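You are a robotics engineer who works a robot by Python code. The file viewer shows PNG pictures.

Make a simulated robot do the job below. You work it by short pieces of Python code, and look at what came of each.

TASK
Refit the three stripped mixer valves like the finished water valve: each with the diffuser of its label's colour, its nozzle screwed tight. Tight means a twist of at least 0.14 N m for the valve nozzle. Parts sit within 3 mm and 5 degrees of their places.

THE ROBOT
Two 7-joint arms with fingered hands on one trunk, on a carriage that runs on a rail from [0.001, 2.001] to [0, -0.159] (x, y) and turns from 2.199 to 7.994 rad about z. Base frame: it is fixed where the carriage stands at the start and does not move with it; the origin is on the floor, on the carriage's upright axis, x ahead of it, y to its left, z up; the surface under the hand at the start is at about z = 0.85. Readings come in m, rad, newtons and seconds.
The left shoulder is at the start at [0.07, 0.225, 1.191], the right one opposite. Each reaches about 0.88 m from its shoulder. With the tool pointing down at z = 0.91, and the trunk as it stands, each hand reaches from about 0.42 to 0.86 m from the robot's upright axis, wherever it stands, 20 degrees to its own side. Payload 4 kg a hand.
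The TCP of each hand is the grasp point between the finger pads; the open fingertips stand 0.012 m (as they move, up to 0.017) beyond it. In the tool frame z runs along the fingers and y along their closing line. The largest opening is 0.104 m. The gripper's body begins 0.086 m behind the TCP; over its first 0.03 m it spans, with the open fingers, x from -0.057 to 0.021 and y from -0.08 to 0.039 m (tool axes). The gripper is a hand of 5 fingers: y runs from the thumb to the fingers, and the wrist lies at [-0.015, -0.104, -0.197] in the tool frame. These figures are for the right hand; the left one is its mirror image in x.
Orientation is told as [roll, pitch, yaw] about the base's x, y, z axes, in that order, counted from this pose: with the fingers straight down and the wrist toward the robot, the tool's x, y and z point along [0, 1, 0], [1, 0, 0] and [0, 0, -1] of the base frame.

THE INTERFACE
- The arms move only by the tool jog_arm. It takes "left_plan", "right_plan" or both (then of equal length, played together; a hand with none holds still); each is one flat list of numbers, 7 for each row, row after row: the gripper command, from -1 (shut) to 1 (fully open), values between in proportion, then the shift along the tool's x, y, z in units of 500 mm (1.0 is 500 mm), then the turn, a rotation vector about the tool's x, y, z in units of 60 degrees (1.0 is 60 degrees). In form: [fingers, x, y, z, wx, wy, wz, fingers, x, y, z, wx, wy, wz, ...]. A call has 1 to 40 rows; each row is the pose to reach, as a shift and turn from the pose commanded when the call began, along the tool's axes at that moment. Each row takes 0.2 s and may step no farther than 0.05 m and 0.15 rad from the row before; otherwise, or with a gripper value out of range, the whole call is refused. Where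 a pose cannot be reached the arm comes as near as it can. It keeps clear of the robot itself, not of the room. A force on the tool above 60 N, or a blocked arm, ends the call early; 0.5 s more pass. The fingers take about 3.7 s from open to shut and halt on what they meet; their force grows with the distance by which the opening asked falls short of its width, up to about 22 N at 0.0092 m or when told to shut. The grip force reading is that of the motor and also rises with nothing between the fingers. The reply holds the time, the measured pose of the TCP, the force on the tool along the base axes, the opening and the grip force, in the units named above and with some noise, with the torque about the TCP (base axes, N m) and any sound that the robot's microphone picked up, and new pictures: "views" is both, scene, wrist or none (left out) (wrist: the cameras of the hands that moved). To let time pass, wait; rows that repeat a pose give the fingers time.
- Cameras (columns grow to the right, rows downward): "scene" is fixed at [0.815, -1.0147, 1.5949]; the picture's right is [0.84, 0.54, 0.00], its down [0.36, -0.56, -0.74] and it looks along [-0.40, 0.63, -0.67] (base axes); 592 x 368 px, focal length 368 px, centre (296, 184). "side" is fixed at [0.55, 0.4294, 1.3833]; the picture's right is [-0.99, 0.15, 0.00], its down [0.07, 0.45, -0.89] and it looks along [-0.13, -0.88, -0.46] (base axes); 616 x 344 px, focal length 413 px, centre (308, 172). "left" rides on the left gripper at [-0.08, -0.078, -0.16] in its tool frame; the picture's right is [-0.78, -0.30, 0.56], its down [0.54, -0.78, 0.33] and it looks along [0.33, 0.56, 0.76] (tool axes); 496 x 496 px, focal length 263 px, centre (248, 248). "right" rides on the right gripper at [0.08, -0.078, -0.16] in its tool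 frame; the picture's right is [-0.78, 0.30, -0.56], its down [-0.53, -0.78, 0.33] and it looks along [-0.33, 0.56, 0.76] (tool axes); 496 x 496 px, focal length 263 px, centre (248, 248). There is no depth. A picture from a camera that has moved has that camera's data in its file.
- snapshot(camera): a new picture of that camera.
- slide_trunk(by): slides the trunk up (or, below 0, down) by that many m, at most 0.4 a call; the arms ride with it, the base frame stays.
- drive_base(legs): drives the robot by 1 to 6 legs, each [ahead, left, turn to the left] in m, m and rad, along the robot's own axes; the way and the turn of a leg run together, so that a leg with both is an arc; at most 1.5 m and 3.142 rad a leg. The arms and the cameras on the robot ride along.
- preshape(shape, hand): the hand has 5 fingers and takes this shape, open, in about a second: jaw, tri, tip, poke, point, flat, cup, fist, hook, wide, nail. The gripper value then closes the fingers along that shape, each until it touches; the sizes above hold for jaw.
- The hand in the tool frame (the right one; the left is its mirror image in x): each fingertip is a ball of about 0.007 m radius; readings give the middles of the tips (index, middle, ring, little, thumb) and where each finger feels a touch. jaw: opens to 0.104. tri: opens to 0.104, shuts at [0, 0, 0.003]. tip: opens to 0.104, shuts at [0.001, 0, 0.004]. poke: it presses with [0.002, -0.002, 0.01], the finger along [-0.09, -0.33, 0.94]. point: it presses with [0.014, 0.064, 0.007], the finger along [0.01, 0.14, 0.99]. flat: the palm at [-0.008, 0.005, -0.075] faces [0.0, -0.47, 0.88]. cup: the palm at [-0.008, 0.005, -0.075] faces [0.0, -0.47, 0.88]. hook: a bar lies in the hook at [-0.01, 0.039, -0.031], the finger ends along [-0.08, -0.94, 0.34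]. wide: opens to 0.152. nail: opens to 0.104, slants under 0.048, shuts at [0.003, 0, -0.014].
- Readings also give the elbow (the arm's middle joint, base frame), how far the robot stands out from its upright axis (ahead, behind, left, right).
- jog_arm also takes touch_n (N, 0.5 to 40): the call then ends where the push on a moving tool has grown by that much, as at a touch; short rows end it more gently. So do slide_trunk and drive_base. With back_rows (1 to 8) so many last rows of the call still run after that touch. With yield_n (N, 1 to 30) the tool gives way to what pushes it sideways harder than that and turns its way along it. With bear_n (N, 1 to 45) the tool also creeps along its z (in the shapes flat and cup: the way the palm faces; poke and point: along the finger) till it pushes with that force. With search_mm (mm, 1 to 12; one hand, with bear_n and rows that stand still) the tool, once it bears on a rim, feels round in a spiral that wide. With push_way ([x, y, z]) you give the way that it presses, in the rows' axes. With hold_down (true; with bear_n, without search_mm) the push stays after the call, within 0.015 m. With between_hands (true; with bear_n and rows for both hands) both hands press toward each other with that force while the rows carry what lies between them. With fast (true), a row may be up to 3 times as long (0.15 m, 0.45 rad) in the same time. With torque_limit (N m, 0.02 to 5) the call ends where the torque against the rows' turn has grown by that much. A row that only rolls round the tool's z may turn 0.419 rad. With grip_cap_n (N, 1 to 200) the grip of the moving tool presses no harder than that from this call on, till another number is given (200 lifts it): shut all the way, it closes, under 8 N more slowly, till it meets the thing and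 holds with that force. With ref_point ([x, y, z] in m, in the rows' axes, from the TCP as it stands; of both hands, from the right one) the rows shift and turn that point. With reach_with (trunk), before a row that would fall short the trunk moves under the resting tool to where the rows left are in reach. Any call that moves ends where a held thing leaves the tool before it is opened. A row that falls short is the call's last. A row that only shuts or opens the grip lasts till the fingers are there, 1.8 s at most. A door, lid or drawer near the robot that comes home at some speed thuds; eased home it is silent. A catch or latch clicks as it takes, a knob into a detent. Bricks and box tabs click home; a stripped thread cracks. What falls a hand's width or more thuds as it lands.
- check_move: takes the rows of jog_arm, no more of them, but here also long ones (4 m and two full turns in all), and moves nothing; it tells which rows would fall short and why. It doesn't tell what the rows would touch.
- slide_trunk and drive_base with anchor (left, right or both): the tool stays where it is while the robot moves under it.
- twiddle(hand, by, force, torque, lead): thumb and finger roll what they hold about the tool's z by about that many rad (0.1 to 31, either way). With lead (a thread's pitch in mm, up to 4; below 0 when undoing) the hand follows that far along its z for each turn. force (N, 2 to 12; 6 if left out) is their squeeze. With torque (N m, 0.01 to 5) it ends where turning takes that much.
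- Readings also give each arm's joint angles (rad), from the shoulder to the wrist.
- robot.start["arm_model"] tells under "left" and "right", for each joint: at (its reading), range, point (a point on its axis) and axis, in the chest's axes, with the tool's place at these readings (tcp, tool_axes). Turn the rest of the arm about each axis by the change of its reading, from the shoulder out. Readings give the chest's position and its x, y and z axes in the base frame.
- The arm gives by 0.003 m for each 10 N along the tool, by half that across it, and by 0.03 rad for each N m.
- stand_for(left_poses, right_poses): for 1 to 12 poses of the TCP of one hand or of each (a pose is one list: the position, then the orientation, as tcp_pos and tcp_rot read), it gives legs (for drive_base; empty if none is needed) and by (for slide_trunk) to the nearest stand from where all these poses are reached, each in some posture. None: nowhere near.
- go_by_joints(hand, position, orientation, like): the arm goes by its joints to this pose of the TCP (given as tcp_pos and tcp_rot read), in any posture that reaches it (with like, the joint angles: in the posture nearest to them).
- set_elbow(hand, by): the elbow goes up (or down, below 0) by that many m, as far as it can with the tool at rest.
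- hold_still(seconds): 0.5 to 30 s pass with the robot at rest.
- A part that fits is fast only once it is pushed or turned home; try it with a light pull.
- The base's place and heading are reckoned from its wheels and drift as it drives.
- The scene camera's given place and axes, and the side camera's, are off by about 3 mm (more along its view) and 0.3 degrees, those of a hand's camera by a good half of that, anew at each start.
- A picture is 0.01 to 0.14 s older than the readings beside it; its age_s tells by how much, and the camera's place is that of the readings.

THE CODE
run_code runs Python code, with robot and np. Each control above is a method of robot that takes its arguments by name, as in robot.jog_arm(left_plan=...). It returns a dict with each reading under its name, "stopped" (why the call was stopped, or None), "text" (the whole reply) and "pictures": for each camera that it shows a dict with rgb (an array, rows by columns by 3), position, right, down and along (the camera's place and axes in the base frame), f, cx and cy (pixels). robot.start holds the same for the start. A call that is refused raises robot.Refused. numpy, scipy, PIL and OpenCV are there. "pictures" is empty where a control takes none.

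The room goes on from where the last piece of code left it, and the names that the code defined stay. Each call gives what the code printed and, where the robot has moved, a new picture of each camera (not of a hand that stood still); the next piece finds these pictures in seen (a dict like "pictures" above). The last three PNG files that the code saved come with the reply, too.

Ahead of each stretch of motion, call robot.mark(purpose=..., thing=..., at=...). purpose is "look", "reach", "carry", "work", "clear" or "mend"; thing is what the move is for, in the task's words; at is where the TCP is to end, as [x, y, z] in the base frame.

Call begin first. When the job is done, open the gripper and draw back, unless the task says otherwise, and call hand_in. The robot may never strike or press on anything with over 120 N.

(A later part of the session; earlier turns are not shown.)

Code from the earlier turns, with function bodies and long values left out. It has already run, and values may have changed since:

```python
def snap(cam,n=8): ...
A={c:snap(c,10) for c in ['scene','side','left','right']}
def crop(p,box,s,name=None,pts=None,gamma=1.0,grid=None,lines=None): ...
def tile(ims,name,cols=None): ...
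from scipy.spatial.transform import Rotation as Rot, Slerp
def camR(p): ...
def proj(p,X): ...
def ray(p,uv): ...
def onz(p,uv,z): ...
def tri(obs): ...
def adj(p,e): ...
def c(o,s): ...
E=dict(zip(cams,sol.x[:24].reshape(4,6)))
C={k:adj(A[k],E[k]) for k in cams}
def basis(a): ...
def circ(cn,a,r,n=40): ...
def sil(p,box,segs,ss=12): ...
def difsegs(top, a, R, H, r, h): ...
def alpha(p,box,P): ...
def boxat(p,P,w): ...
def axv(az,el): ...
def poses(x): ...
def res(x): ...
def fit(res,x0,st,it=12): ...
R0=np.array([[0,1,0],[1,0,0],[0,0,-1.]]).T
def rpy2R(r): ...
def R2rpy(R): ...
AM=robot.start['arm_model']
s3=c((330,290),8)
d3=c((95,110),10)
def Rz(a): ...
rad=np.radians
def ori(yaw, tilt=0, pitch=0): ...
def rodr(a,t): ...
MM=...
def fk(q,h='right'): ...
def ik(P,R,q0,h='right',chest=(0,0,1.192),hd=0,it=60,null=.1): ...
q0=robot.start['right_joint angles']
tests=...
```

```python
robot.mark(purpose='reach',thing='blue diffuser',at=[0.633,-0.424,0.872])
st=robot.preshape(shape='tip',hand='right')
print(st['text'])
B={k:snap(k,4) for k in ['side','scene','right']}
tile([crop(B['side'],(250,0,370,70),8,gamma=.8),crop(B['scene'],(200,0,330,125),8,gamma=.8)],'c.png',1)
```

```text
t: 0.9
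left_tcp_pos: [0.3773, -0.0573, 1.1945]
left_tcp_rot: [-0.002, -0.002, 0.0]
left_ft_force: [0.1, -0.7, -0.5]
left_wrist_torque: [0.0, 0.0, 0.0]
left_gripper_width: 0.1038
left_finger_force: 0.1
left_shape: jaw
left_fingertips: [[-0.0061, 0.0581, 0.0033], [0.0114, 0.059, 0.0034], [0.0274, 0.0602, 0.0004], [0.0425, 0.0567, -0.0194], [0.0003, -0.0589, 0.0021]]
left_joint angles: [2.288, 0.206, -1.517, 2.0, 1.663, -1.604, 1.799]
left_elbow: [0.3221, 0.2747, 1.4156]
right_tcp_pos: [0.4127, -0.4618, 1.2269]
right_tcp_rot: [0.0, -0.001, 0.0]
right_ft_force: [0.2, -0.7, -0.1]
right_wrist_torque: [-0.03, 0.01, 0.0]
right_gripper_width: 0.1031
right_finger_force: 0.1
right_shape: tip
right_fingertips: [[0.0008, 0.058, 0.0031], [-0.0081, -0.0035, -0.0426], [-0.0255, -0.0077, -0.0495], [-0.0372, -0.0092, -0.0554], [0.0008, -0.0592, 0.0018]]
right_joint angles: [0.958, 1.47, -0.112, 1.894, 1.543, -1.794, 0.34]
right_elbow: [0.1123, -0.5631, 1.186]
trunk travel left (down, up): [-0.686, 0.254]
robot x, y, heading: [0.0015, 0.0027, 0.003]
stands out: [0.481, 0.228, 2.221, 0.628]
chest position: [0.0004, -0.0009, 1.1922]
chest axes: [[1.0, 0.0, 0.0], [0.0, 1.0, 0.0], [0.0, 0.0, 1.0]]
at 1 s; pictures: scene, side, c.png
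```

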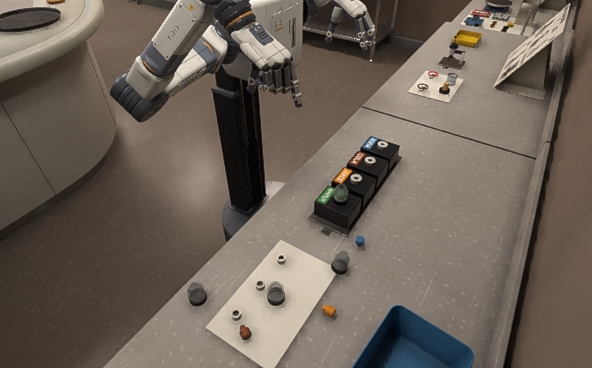

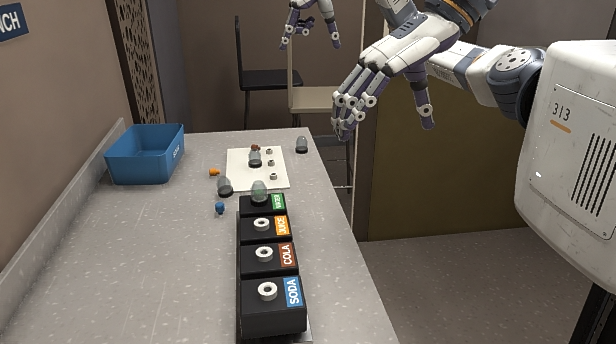

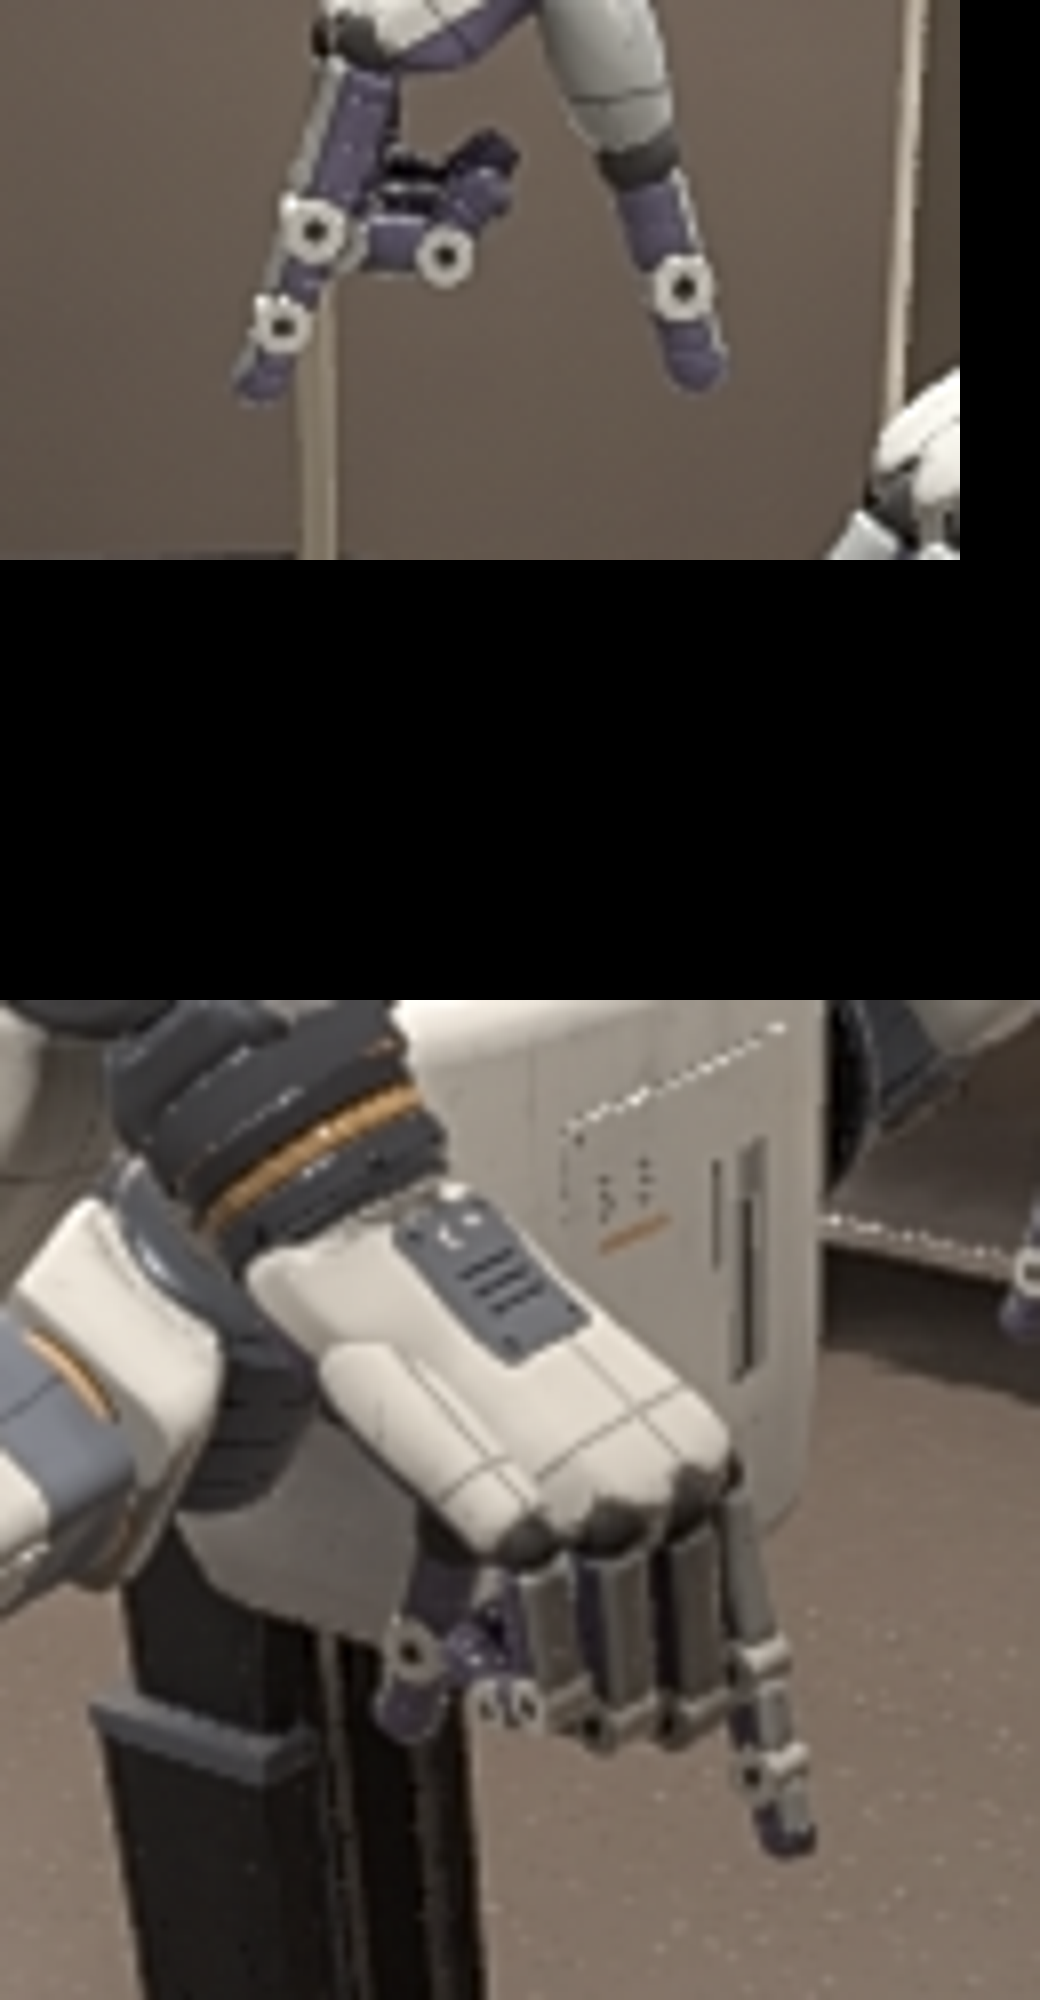

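```python
for z in [1.192,1.12,1.06]:
    for t in [0,-10,-20]:
        for n,P,y in [('or',[.661,-.63,.864],-96),('br',[.54,-.77,.869],-116.5)]:
            q,e,m,el=ik(P,ori(y,t),q0,chest=(0,0,z));print(z,t,n,q.round(2),round(e,4),round(m,2),el.round(2))
def pose6(P,R): return [float(v) for v in np.r_[P,R2rpy(R)]]
for t in [0,-10,-20,45]:
    r=robot.stand_for(right_poses=[pose6([.661,-.63,.864],ori(-96,t)),pose6([.54,-.77,.869],ori(-116.5,t)),pose6([.54,-.077,.93],ori(20))]);print(t,r['text'])
# where is the hand camera in the fixed views
for k in ['scene','side']: print(k,proj(C[k],A['right']['position']),proj(C[k],A['left']['position']))
# curled fingers
Pt=np.array(st['right_tcp_pos']);Rt=rpy2R(st['right_tcp_rot'])
e1=c((250,0),8);e2=c((200,0),8)
def onx(p,uv,x):
    o=Rt.T@(p['position']-Pt);d=Rt.T@ray(p,uv);return o+d*(x-o[0])/d[0]
print('mid DIP',onx(C['side'],e1(446,257),-.001),'idx PIP',onx(C['side'],e1(316,231),.014),'idx DIP',onx(C['side'],e1(283,326),.010),'th IP',onx(C['side'],e1(685,287),.010),'tips',onx(C['side'],e1(259,378),.001),onx(C['side'],e1(697,364),.001))
print('little PIP',onx(C['scene'],e2(540,720),-.052),'little DIP',onx(C['scene'],e2(488,708),-.048),'ring PIP',onx(C['scene'],e2(595,728),-.037),'mid PIP',onx(C['scene'],e2(671,724),-.018))
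ims=[]
prof=[(0,.019),(.011,.019),(.012,.017),(.032,.0165),(.05,.009)]
for k,P in [('side',[.54,-.362,.9095]),('side',[.5421,-.665,.855]),('side',[.393,-.7571,.85]),('scene',[.54,-.362,.9095])]:
    P=np.array(P);u=np.cross(ray(C[k],proj(C[k],P)),[0,0,1]);u/=np.linalg.norm(u)
    ims.append(crop(C[k],tuple(boxat(C[k],P+[0,0,.025],16)),16,gamma=.9,pts=[proj(C[k],P+[0,0,z]+s*r*u) for z,r in prof for s in (-1,1)]))
tile(ims,'a.png',2)
```

```text
1.192 0 or [ 1.33  0.48 -0.55  0.05  0.01 -1.22  1.39] 0.0102 0.02 [ 0.37 -0.37  1.13]
1.192 0 br [ 1.29  0.73 -0.55  0.08  0.07 -1.29  1.46] 0.0202 0.04 [ 0.33 -0.44  1.14]
1.192 -10 or [ 1.05  0.65 -0.56  0.6   0.17 -1.34  1.55] 0.0 0.57 [ 0.32 -0.42  1.07]
1.192 -10 br [ 1.07  0.87 -0.69  0.45  0.35 -1.32  1.67] 0.0 0.42 [ 0.28 -0.48  1.1 ]
1.192 -20 or [ 0.88  0.75 -0.52  0.87  0.21 -1.29  1.71] 0.0 0.71 [ 0.28 -0.45  1.04]
1.192 -20 br [ 0.86  1.02 -0.68  0.79  0.44 -1.3   1.91] 0.0 0.71 [ 0.22 -0.51  1.08]
1.12 0 or [ 1.42  0.51 -0.67  0.13  0.11 -1.34  1.33] 0.0003 0.09 [ 0.37 -0.38  1.09]
1.12 0 br [ 1.44  0.73 -0.49  0.05 -0.06 -1.37  1.4 ] 0.0121 0.02 [ 0.33 -0.45  1.1 ]
1.12 -10 or [ 1.11  0.7  -0.53  0.73  0.17 -1.49  1.48] 0.0 0.51 [ 0.32 -0.44  1.02]
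1.12 -10 br [ 1.13  0.94 -0.65  0.61  0.33 -1.49  1.61] 0.0 0.52 [ 0.27 -0.49  1.04]
1.12 -20 or [ 0.96  0.81 -0.53  0.97  0.26 -1.44  1.65] 0.0 0.57 [ 0.28 -0.46  1.  ]
1.12 -20 br [ 0.94  1.08 -0.66  0.9   0.45 -1.44  1.84] 0.0 0.57 [ 0.22 -0.52  1.03]
1.06 0 or [ 1.45  0.56 -0.71  0.29  0.15 -1.5   1.29] 0.0 0.25 [ 0.36 -0.4   1.04]
1.06 0 br [ 1.4   0.79 -0.4   0.31 -0.11 -1.56  1.33] 0.0112 0.28 [ 0.31 -0.46  1.04]
1.06 -10 or [ 1.24  0.75 -0.68  0.76  0.29 -1.58  1.47] 0.0 0.43 [ 0.32 -0.45  0.99]
1.06 -10 br [ 1.23  0.95 -0.62  0.64  0.26 -1.59  1.54] 0.0 0.42 [ 0.27 -0.5   1.01]
1.06 -20 or [ 1.06  0.82 -0.52  1.01  0.26 -1.54  1.59] 0.0 0.47 [ 0.29 -0.47  0.96]
1.06 -20 br [ 1.05  1.1  -0.65  0.93  0.43 -1.54  1.76] 0.0 0.47 [ 0.22 -0.52  0.99]
0 legs: [[-0.0001, -0.1589, 0.0], [0.0, 0.0, 0.524]]
by: -0.1
-10 legs: [[-0.0001, -0.1589, 0.0], [0.0, 0.0, 0.262]]
by: 0.0
-20 legs: [[0.0, -0.15, 0.0], [0.0, 0.0, 0.262]]
by: 0.0
45 legs: None
by: None
scene [262.9687  -4.6192] [311.8695 -16.7998]
side [359.2493 -39.6572] [431.3379 -13.6072]
mid DIP [-0.001   0.0093 -0.026 ] idx PIP [ 0.014   0.0448 -0.0352] idx DIP [ 0.01    0.0534 -0.0115] th IP [ 0.01   -0.0522 -0.0188] tips [0.001  0.0592 0.003 ] [ 0.001  -0.0581  0.0024]
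little PIP [-0.052   0.021  -0.0396] little DIP [-0.048   0.0026 -0.0357] ring PIP [-0.037   0.0257 -0.0323] mid PIP [-0.018   0.0345 -0.0274]
at 1 s; pictures: scene, side, a.png
```

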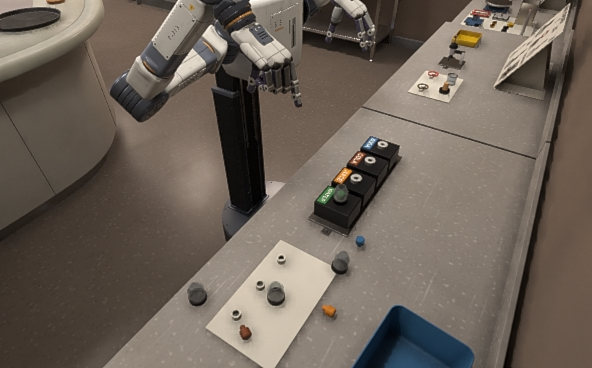

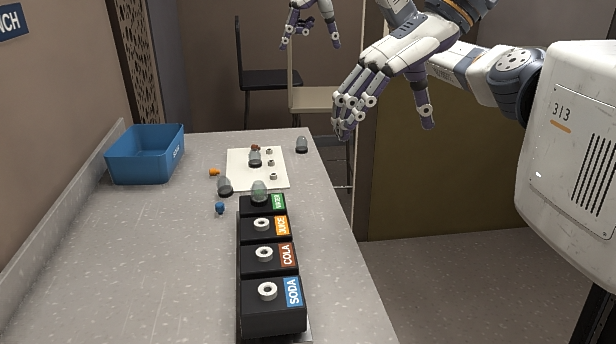

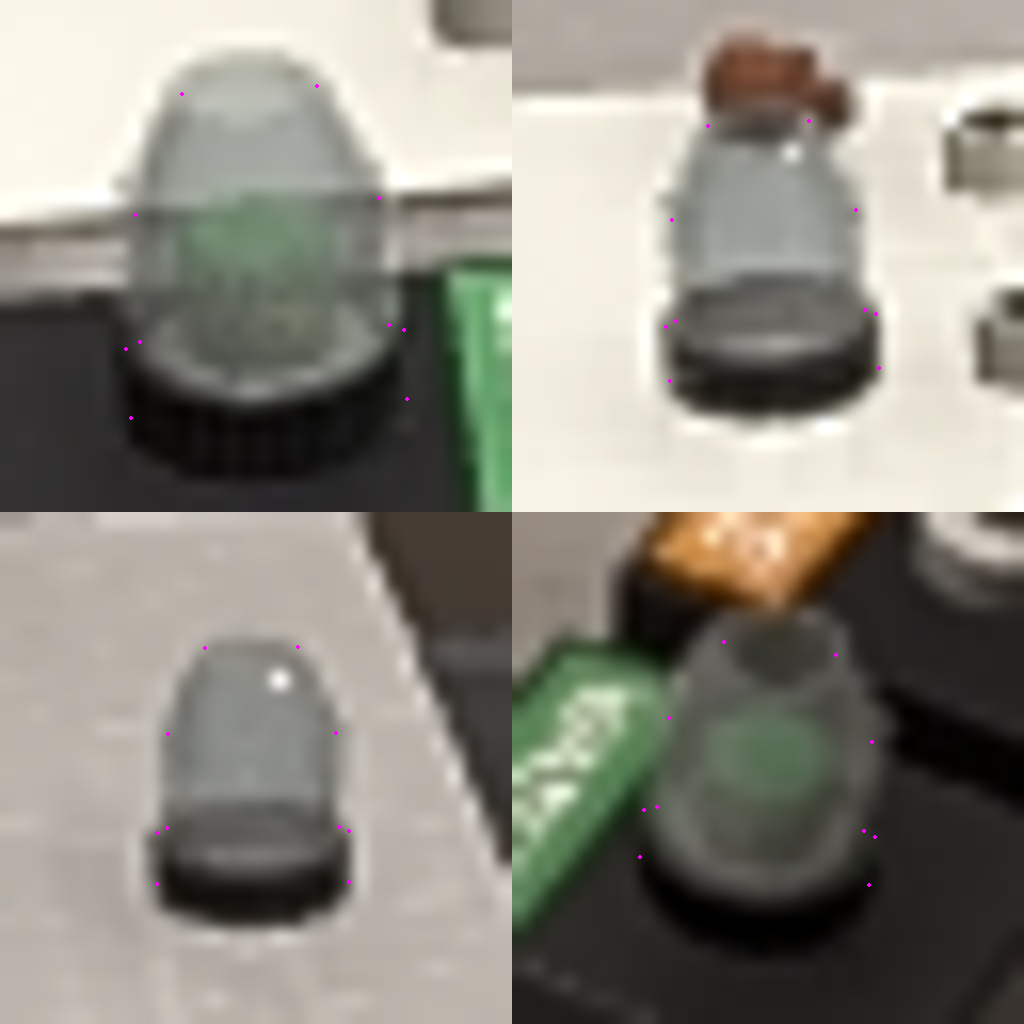

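```python
from scipy.interpolate import BSpline
LOG=[]
def gv(w): return float(np.clip(w/0.104*2-1,-1,1))
G={'right':1.0,'left':1.0}
def cur(h='right'): return np.array(st[h+'_tcp_pos']),rpy2R(st[h+'_tcp_rot'])
def path(wps,h='right',v=0.04,w=0.12,n=None,rc=0.04,start=None,frac=None):
    # wps: list of (P,R or None); rounded corners, eased ends
    P0_,R0_=start or cur(h)
    Ps=[P0_]+[np.array(p,float) for p,r in wps];Rs=[R0_]+[r for p,r in wps]
    if Rs[-1] is None: Rs[-1]=[r for r in Rs if r is not None][-1]
    L=np.r_[0,np.cumsum([np.linalg.norm(b-a)+1e-6 for a,b in zip(Ps,Ps[1:])])]
    ks=[i for i,r in enumerate(Rs) if r is not None]
    Rs=Slerp(L[ks],Rot.from_matrix([Rs[i] for i in ks]))(L)
    T=np.r_[0,np.cumsum([max(np.linalg.norm(Ps[i+1]-Ps[i])/v,(Rs[i].inv()*Rs[i+1]).magnitude()/w,1e-4) for i in range(len(Ps)-1)])]
    ramp=min(2.5,max(T[-1],1))
    N=n or int(np.ceil(T[-1]+ramp))
    tt=np.linspace(0,N,N*20+1);vel=np.clip(np.minimum(tt,N-tt)/min(ramp,N/2),0,1);s=np.r_[0,np.cumsum((vel[1:]+vel[:-1])/2)];s=s/s[-1]*T[-1];s=np.minimum(s[20::20],T[-1])
    sl=Slerp(T,Rs);Ps=np.array(Ps);out=[]
    for x in s:
        hw=min(rc/v,x,T[-1]-x);xs=np.clip(x+np.linspace(-hw,hw,11),0,T[-1])
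        out.append((np.array([np.interp(xs,T,Ps[:,k]).mean() for k in range(3)]),sl(xs).mean().as_matrix()))
    return out
def rows(pl,g=None,h='right',start=None):
    P,R=start or cur(h);o=[]
    gs=g if isinstance(g,(list,np.ndarray)) else [G[h] if g is None else g]*len(pl)
    for (p,r),gg in zip(pl,gs):
        o+=[float(gg)]+[float(x) for x in R.T@(p-P)/.5]+[float(x) for x in Rot.from_matrix(R.T@r).as_rotvec()/rad(60)]
    return o
def show(s=None):
    s=s or st
    print('\n'.join(l for l in s['text'].split('\n') if not l.startswith(('left_','stands','chest axes','trunk tr','right_shape','robot x'))))
def jog(plan,left=None,**kw):
    global st
    if left is not None: kw['left_plan']=left
    st=robot.jog_arm(right_plan=plan,**kw);G['right']=plan[-7];LOG.append(st);return st
def go(wps,g=None,v=.04,w=.12,rc=.04,n=None,**kw):
    return jog(rows(path(wps,v=v,w=w,rc=rc,n=n),g),**kw)
def chk(wps,**kw):
    pl=path(wps,**kw);print(len(pl),'rows',robot.check_move(right_plan=rows(pl))['text']);return pl
PIN=np.array([.001,0,.004])
Rb=ori(15);Pb=np.array([.6329,-.4244,.868])-Rb@PIN
pl=path([(Pb+[-.02,0,.11],Rb),(Pb+[0,0,.03],Rb)])
pll=path([([.36,.28,1.19],ori(0))],h='left',n=len(pl))
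ck=robot.check_move(right_plan=rows(pl,gv(.036)),left_plan=rows(pll,h='left'));print(len(pl),ck)
```

```text
13 {'stopped': None, 'text': 'every row is in reach\nleft fingertips at the last pose, as now bent (base frame): [[0.418, 0.275, 1.187], [0.419, 0.292, 1.186], [0.42, 0.309, 1.19], [0.417, 0.324, 1.209], [0.301, 0.281, 1.188]]\nright fingertips at the last pose, as now bent (base frame): [[0.69, -0.41, 0.898], [0.633, -0.436, 0.944], [0.633, -0.452, 0.951], [0.635, -0.464, 0.957], [0.577, -0.441, 0.899]]', 'every row is in reach': '', 'left fingertips at the last pose, as now bent (base frame)': [[0.418, 0.275, 1.187], [0.419, 0.292, 1.186], [0.42, 0.309, 1.19], [0.417, 0.324, 1.209], [0.301, 0.281, 1.188]], 'right fingertips at the last pose, as now bent (base frame)': [[0.69, -0.41, 0.898], [0.633, -0.436, 0.944], [0.633, -0.452, 0.951], [0.635, -0.464, 0.957], [0.577, -0.441, 0.899]], 'pictures': {}}
at 1 s; pictures: scene, side
```

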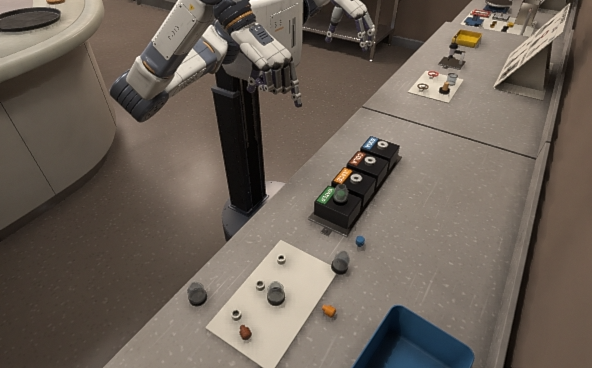

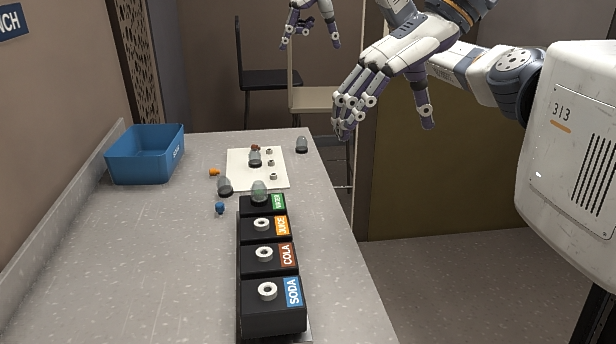

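```python
pl=path([(Pb+[-.02,0,.11],Rb),(Pb+[0,0,.03],Rb)],v=.033)
pll=path([([.36,.28,1.19],ori(0))],h='left',n=len(pl))
jog(rows(pl,gv(.036)),left=rows(pll,h='left'));show()
def look(n=4,ks=('right','scene','side')):
    o={k:snap(k,n if k=='right' else 2) for k in ks};o['st']=st;SH.append(o)
    return {k:adj(o[k],E[k]) for k in ks}
SH=[]
DD=[.010,.016,.0055,.009]
def dlines(p,t,a):
    R,H,r,h=DD;a=np.asarray(a,float);t=np.asarray(t,float)
    return [proj(p,circ(t+a*z,a,rr)) for z,rr in [(0,R),(H,R),(H+h,r)]]
def tips():
    P,R=cur();return P+np.array(st['right_fingertips'])[[0,4]]@R.T
def tlines(p): return [proj(p,circ(t,t-p['position'],.007)) for t in tips()]
def view(V,P,fn=None,name='a.png',w=(60,30,30),gamma=.8):
    ims=[];ims2=[]
    for k,ww in zip(V,w):
        p=V[k];b=tuple(boxat(p,P,ww));s=max(1,round(270/ww))
        ims.append(crop(p,b,s,gamma=gamma,grid=10));ims2.append(crop(p,b,s,gamma=gamma,lines=tlines(p)+(fn(p) if fn else [])))
    tile(ims+ims2,name,len(ims))
V=look();view(V,Pb+[0,0,.015],lambda p:dlines(p,[.6329,-.4244,.8753],[0,0,-1]))
```

```text
t: 4.3
right_tcp_pos: [0.6343, -0.4263, 0.9016]
right_tcp_rot: [0.0, 0.004, 0.265]
right_ft_force: [0.3, 1.1, 0.4]
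right_wrist_torque: [0.01, 0.0, -0.01]
right_gripper_width: 0.0361
right_finger_force: 0.0
right_fingertips: [[0.0003, 0.0246, 0.0039], [-0.0088, -0.0029, -0.0473], [-0.0246, -0.0069, -0.0549], [-0.0364, -0.0076, -0.0611], [0.0002, -0.0261, 0.0023]]
right_joint angles: [0.705, 0.911, -0.463, 1.379, 1.107, -1.154, -0.154]
right_elbow: [0.2262, -0.4892, 1.0405]
left joints allow a turn about the tool's z of: [3.665, -2.269]
right joints allow a turn about the tool's z of: [2.793, -1.222]
chest position: [0.0005, -0.0009, 1.1923]
at 4 s; pictures: scene, right, left, side, a.png
```

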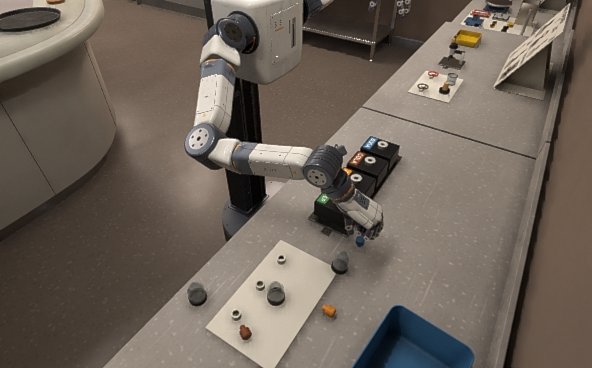

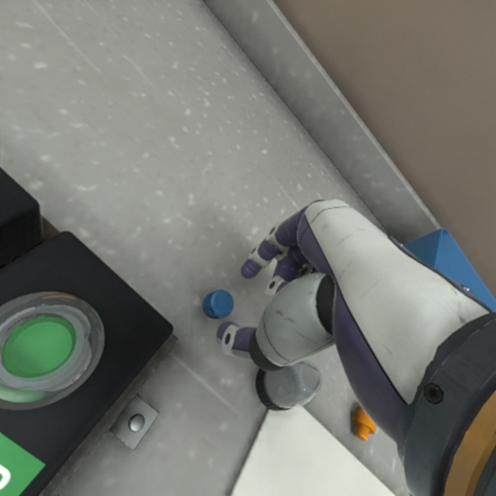

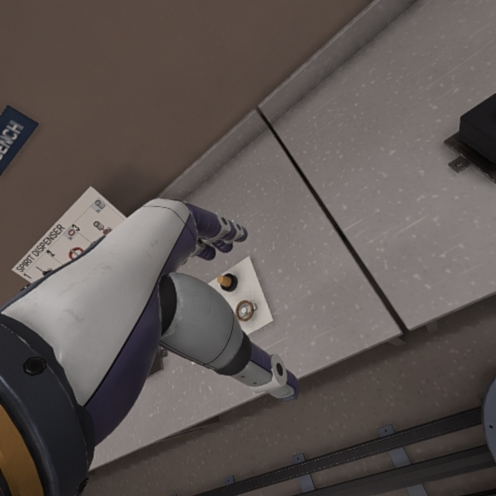

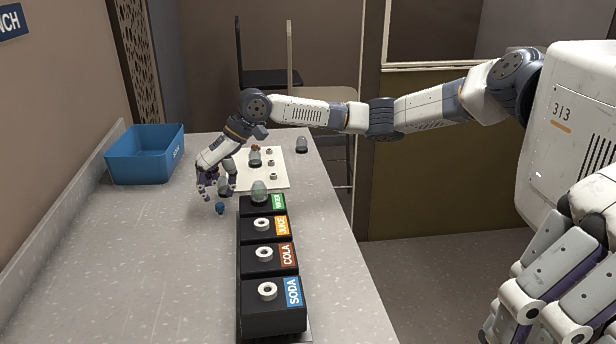

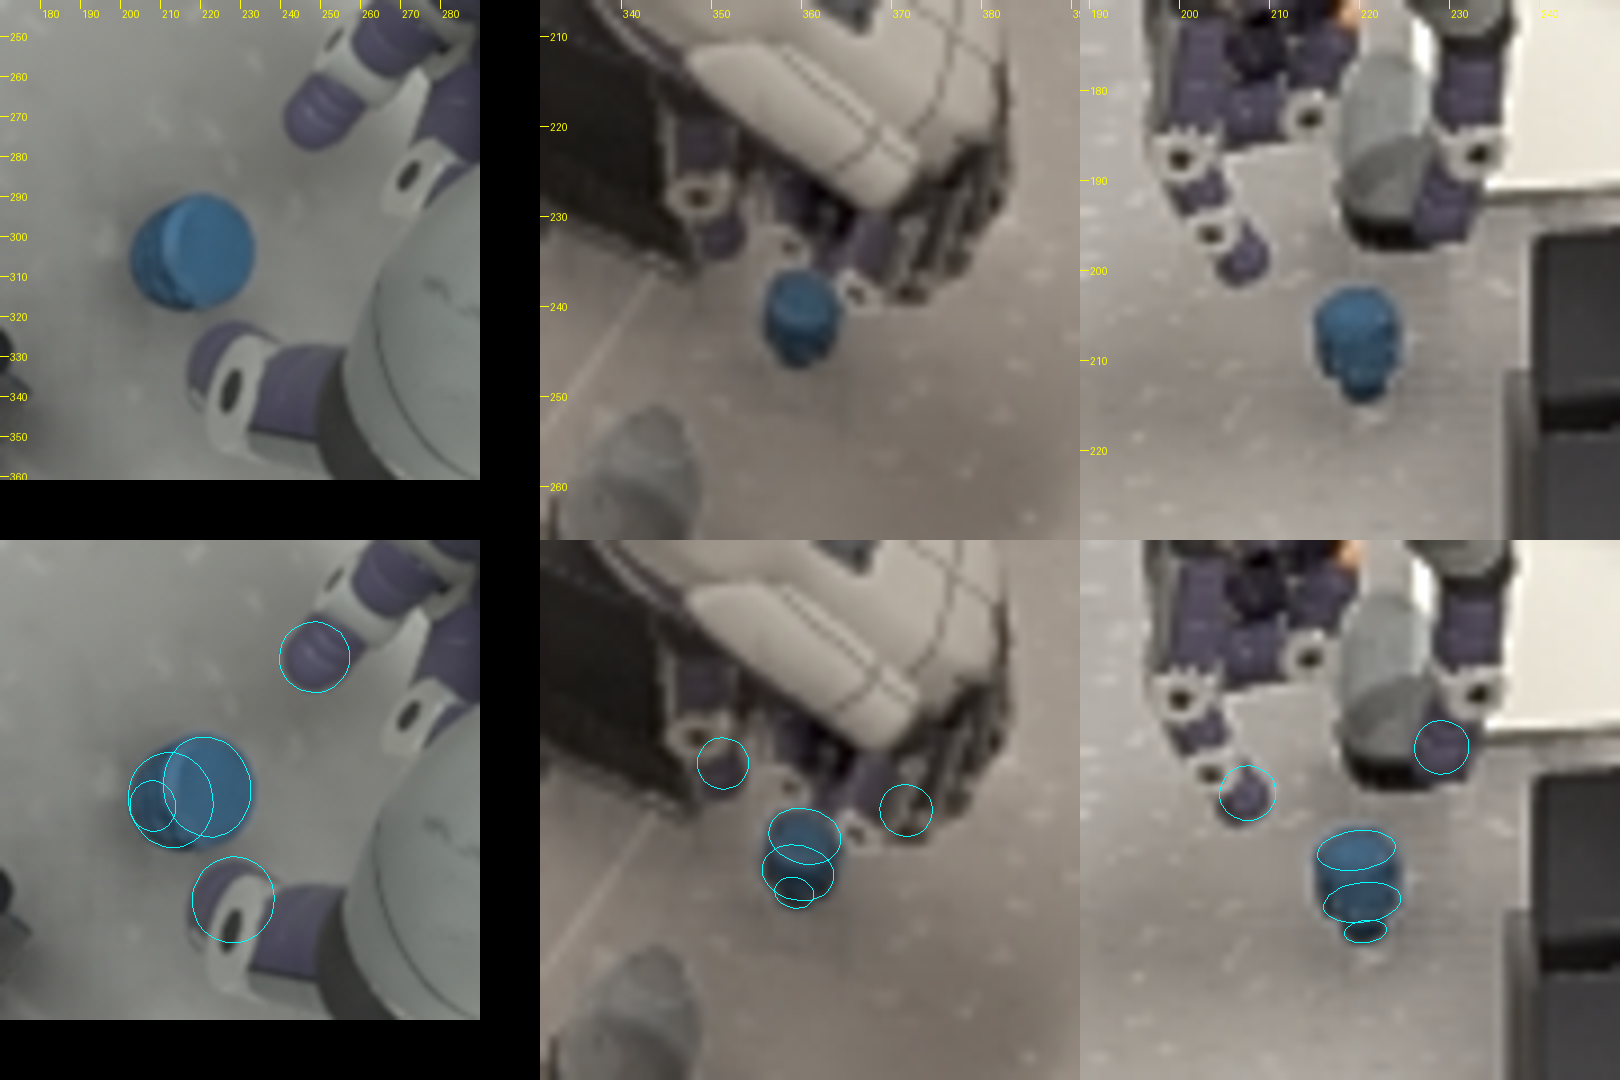

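```python
PIN=np.array([.0003,-.0006,.003])
Pb=np.array([.6329,-.4248,.8683])-Rb@PIN
go([(Pb,Rb)],g=gv(.030),v=.015);show()
V=look();view(V,Pb,lambda p:dlines(p,[.6329,-.4248,.8753],[0,0,-1]),w=(45,22,22));print(tips(),tips().mean(0))
```

```text
t: 5.7
right_tcp_pos: [0.6328, -0.4257, 0.871]
right_tcp_rot: [0.001, -0.006, 0.254]
right_ft_force: [-0.2, 0.0, -0.4]
right_wrist_torque: [0.0, -0.01, 0.01]
right_gripper_width: 0.0271
right_finger_force: 0.0
right_fingertips: [[-0.0002, 0.0221, 0.004], [-0.0087, -0.0037, -0.0468], [-0.0246, -0.0069, -0.0549], [-0.0362, -0.008, -0.0609], [-0.0005, -0.0231, 0.0032]]
right_joint angles: [0.654, 0.895, -0.463, 1.36, 1.091, -1.087, -0.161]
right_elbow: [0.2165, -0.4866, 1.0298]
right joints allow a turn about the tool's z of: [2.618, -1.222]
chest position: [0.0004, -0.0008, 1.1923]
[[ 0.6543 -0.4203  0.8671]
 [ 0.6106 -0.432   0.8677]] [ 0.6324 -0.4262  0.8674]
at 6 s; pictures: scene, right, side, a.png
```

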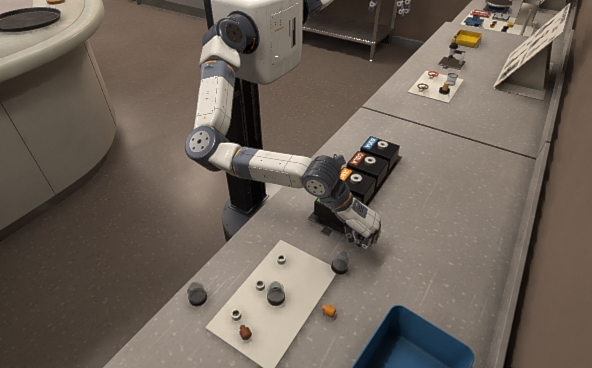

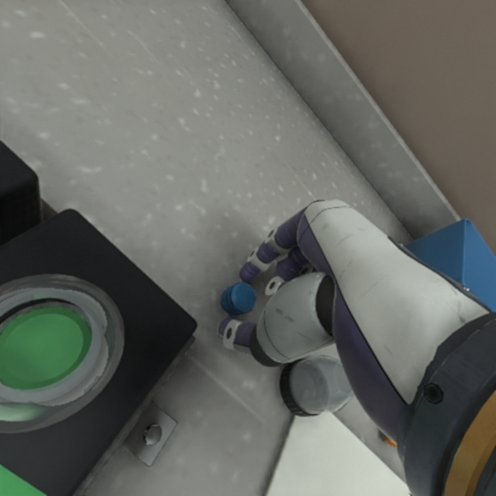

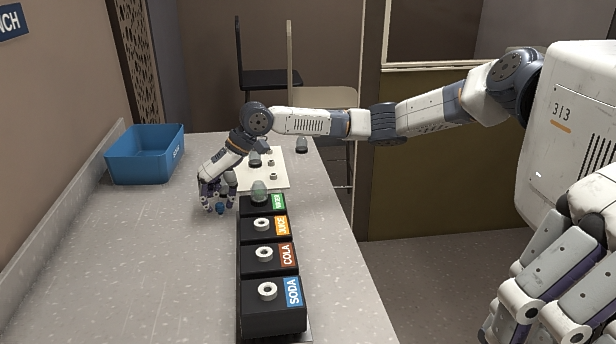

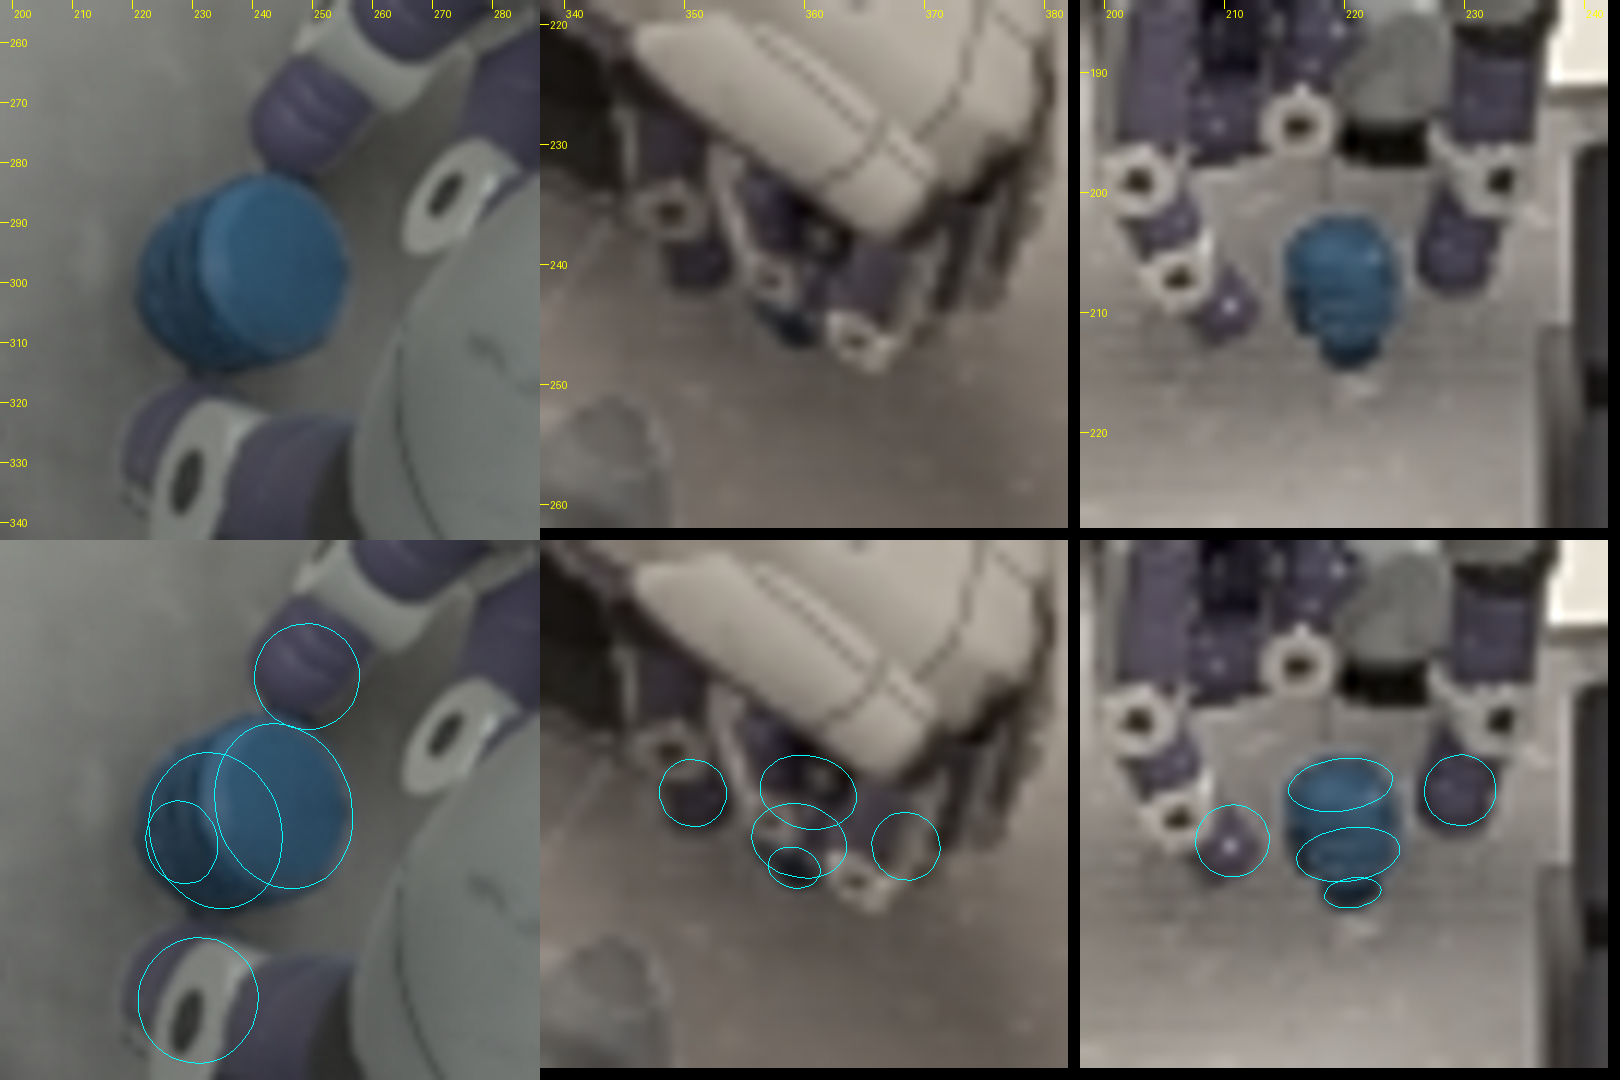

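```python
def row(g,d=(0,0,0),w=(0,0,0)): return [float(g)]+[float(x)/.5 for x in d]+[float(x)/rad(60) for x in w]
d=[.0013,.0006,-.0006]
jog(row(G['right'],d)+row(-1,d)+row(-1,d),grip_cap_n=12);show()
V=look();view(V,Pb,lambda p:dlines(p,[.6329,-.4248,.8753],[0,0,-1]),w=(45,22,22));print(tips(),tips().mean(0))
```

```text
t: 7.4
right_tcp_pos: [0.6331, -0.4229, 0.8716]
right_tcp_rot: [0.001, -0.006, 0.254]
right_ft_force: [-0.4, -0.7, 0.3]
right_mean force: [-0.15, -0.15, 0.08]
right_wrist_torque: [0.01, -0.01, -0.02]
right_gripper_width: 0.0167
right_finger_force: 11.9
right_fingertips: [[0.001, 0.0153, 0.0037], [-0.0096, -0.0027, -0.0537], [-0.0255, -0.0065, -0.0625], [-0.0359, -0.0078, -0.0678], [0.0002, -0.0151, 0.0024]]
right_touch: [[0.0015, 0.0112, 0.0037], -, -, -, [0.0016, -0.0097, 0.0032]]
right_joint angles: [0.653, 0.895, -0.463, 1.365, 1.089, -1.087, -0.157]
right_elbow: [0.2165, -0.4866, 1.0298]
right joints allow a turn about the tool's z of: [2.618, -1.222]
chest position: [0.0004, -0.0009, 1.1923]
[[ 0.6477 -0.4181  0.868 ]
 [ 0.6184 -0.4265  0.8691]] [ 0.6331 -0.4223  0.8686]
at 7 s; pictures: scene, right, side, a.png
```

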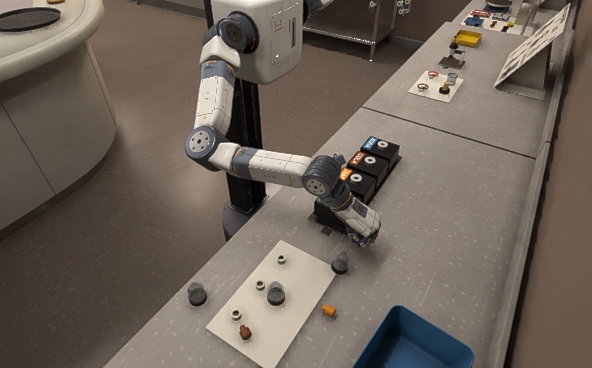

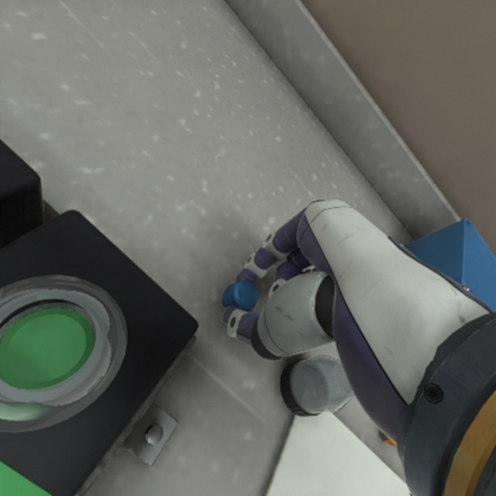

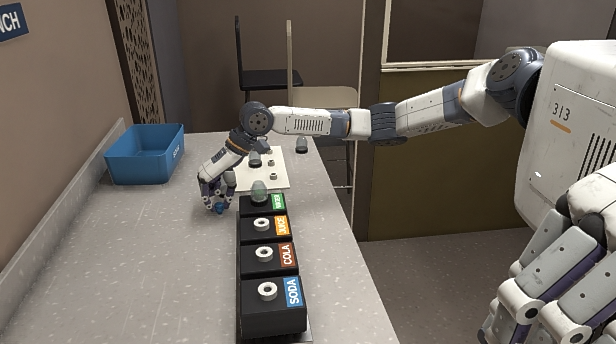

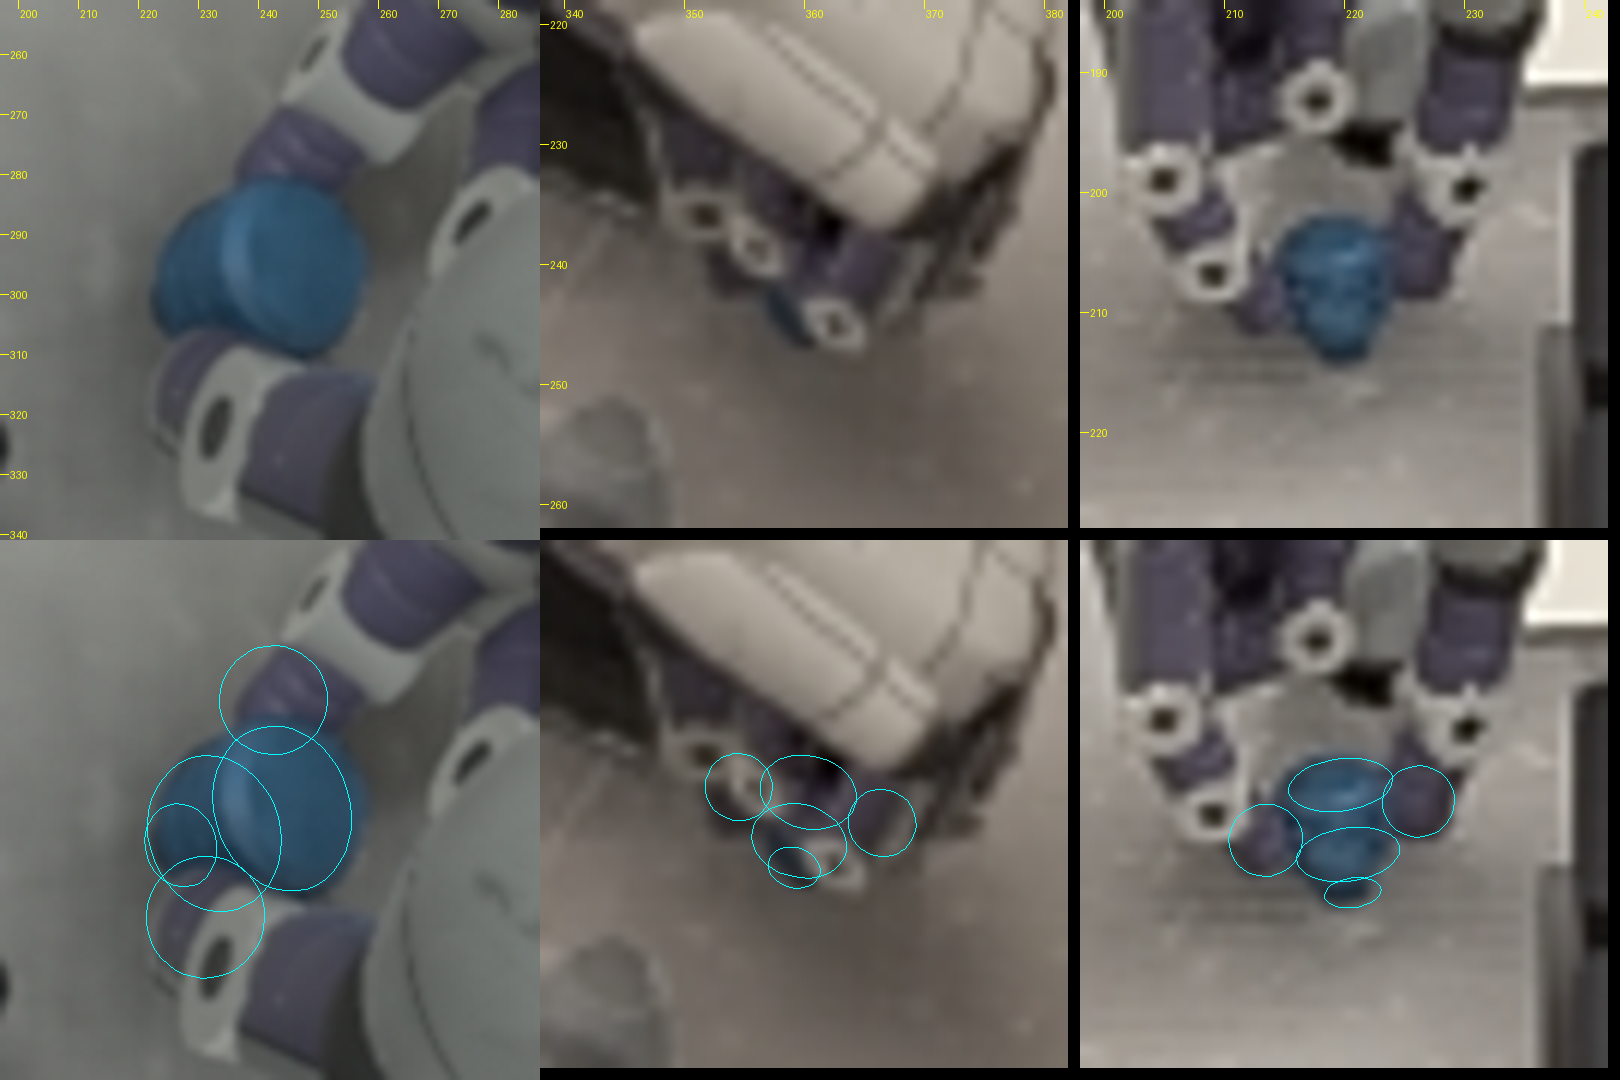

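```python
for s in SH:
    P=np.array(s['st']['right_tcp_pos']);R=rpy2R(s['st']['right_tcp_rot']);p,r,_,_=fk(s['st']['right_joint angles']);p=p+s['st']['chest position']
    print(R.T@(s['right']['position']-P),r.T@(s['right']['position']-p),R.T@(p-P))
NK={'soda':np.array([.5401,-.0768,.920]),'cola':np.array([.5401,-.1718,.920]),'juice':np.array([.5401,-.2668,.920])}
P,R=cur()
tgt=NK['soda']+[0,0,.029]-Rb@np.array([0,.001,0])
robot.mark(purpose='carry',thing='blue diffuser',at=[.540,-.077,.933])
go([(P+[0.002,0,.085],Rb),([.60,-.25,.985],None),(tgt+[0.003,-.01,.03],Rb),(tgt,Rb)],v=.035,rc=.03);show()
def nlines(p,c_):
    return [proj(p,circ(c_,[0,0,1],r)) for r in (.015,.006)]
def held(top,ax):
    P,R=cur();return P+R@np.array(top),R@np.array(ax,float)
V=look();view(V,NK['soda']+[0,0,.015],lambda p:dlines(p,*held([0,.001,-.0035],[0,0,1]))+nlines(p,NK['soda']),w=(45,22,30))
```

```text
[ 0.0792 -0.0777 -0.1588] [ 0.0791 -0.0777 -0.1592] [0.0003 0.     0.0005]
[ 0.0806 -0.077  -0.1607] [ 0.0807 -0.0782 -0.1596] [ 0.0004  0.0011 -0.0008]
[ 0.0769 -0.0785 -0.1599] [ 0.0783 -0.0787 -0.159 ] [-0.001   0.0003 -0.0008]
t: 11.2
right_tcp_pos: [0.5376, -0.0785, 0.9487]
right_tcp_rot: [0.001, 0.005, 0.263]
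right_ft_force: [-1.3, 1.1, 0.0]
right_wrist_torque: [0.01, -0.02, -0.04]
right_gripper_width: 0.0167
right_finger_force: 12.0
right_fingertips: [[0.001, 0.0153, 0.0037], [-0.0093, -0.002, -0.059], [-0.025, -0.0042, -0.0648], [-0.0366, -0.0059, -0.0702], [0.0002, -0.0151, 0.0024]]
right_touch: [[0.0011, 0.0118, 0.0039], -, -, -, [0.0009, -0.0096, 0.0033]]
right_joint angles: [0.836, 0.476, -0.826, 2.005, 0.581, -1.642, 0.728]
right_elbow: [0.3083, -0.3657, 0.9949]
right joints allow a turn about the tool's z of: [2.094, -3.665]
chest position: [0.0003, 0.0006, 1.1907]
at 11 s; pictures: scene, right, side, a.png
```

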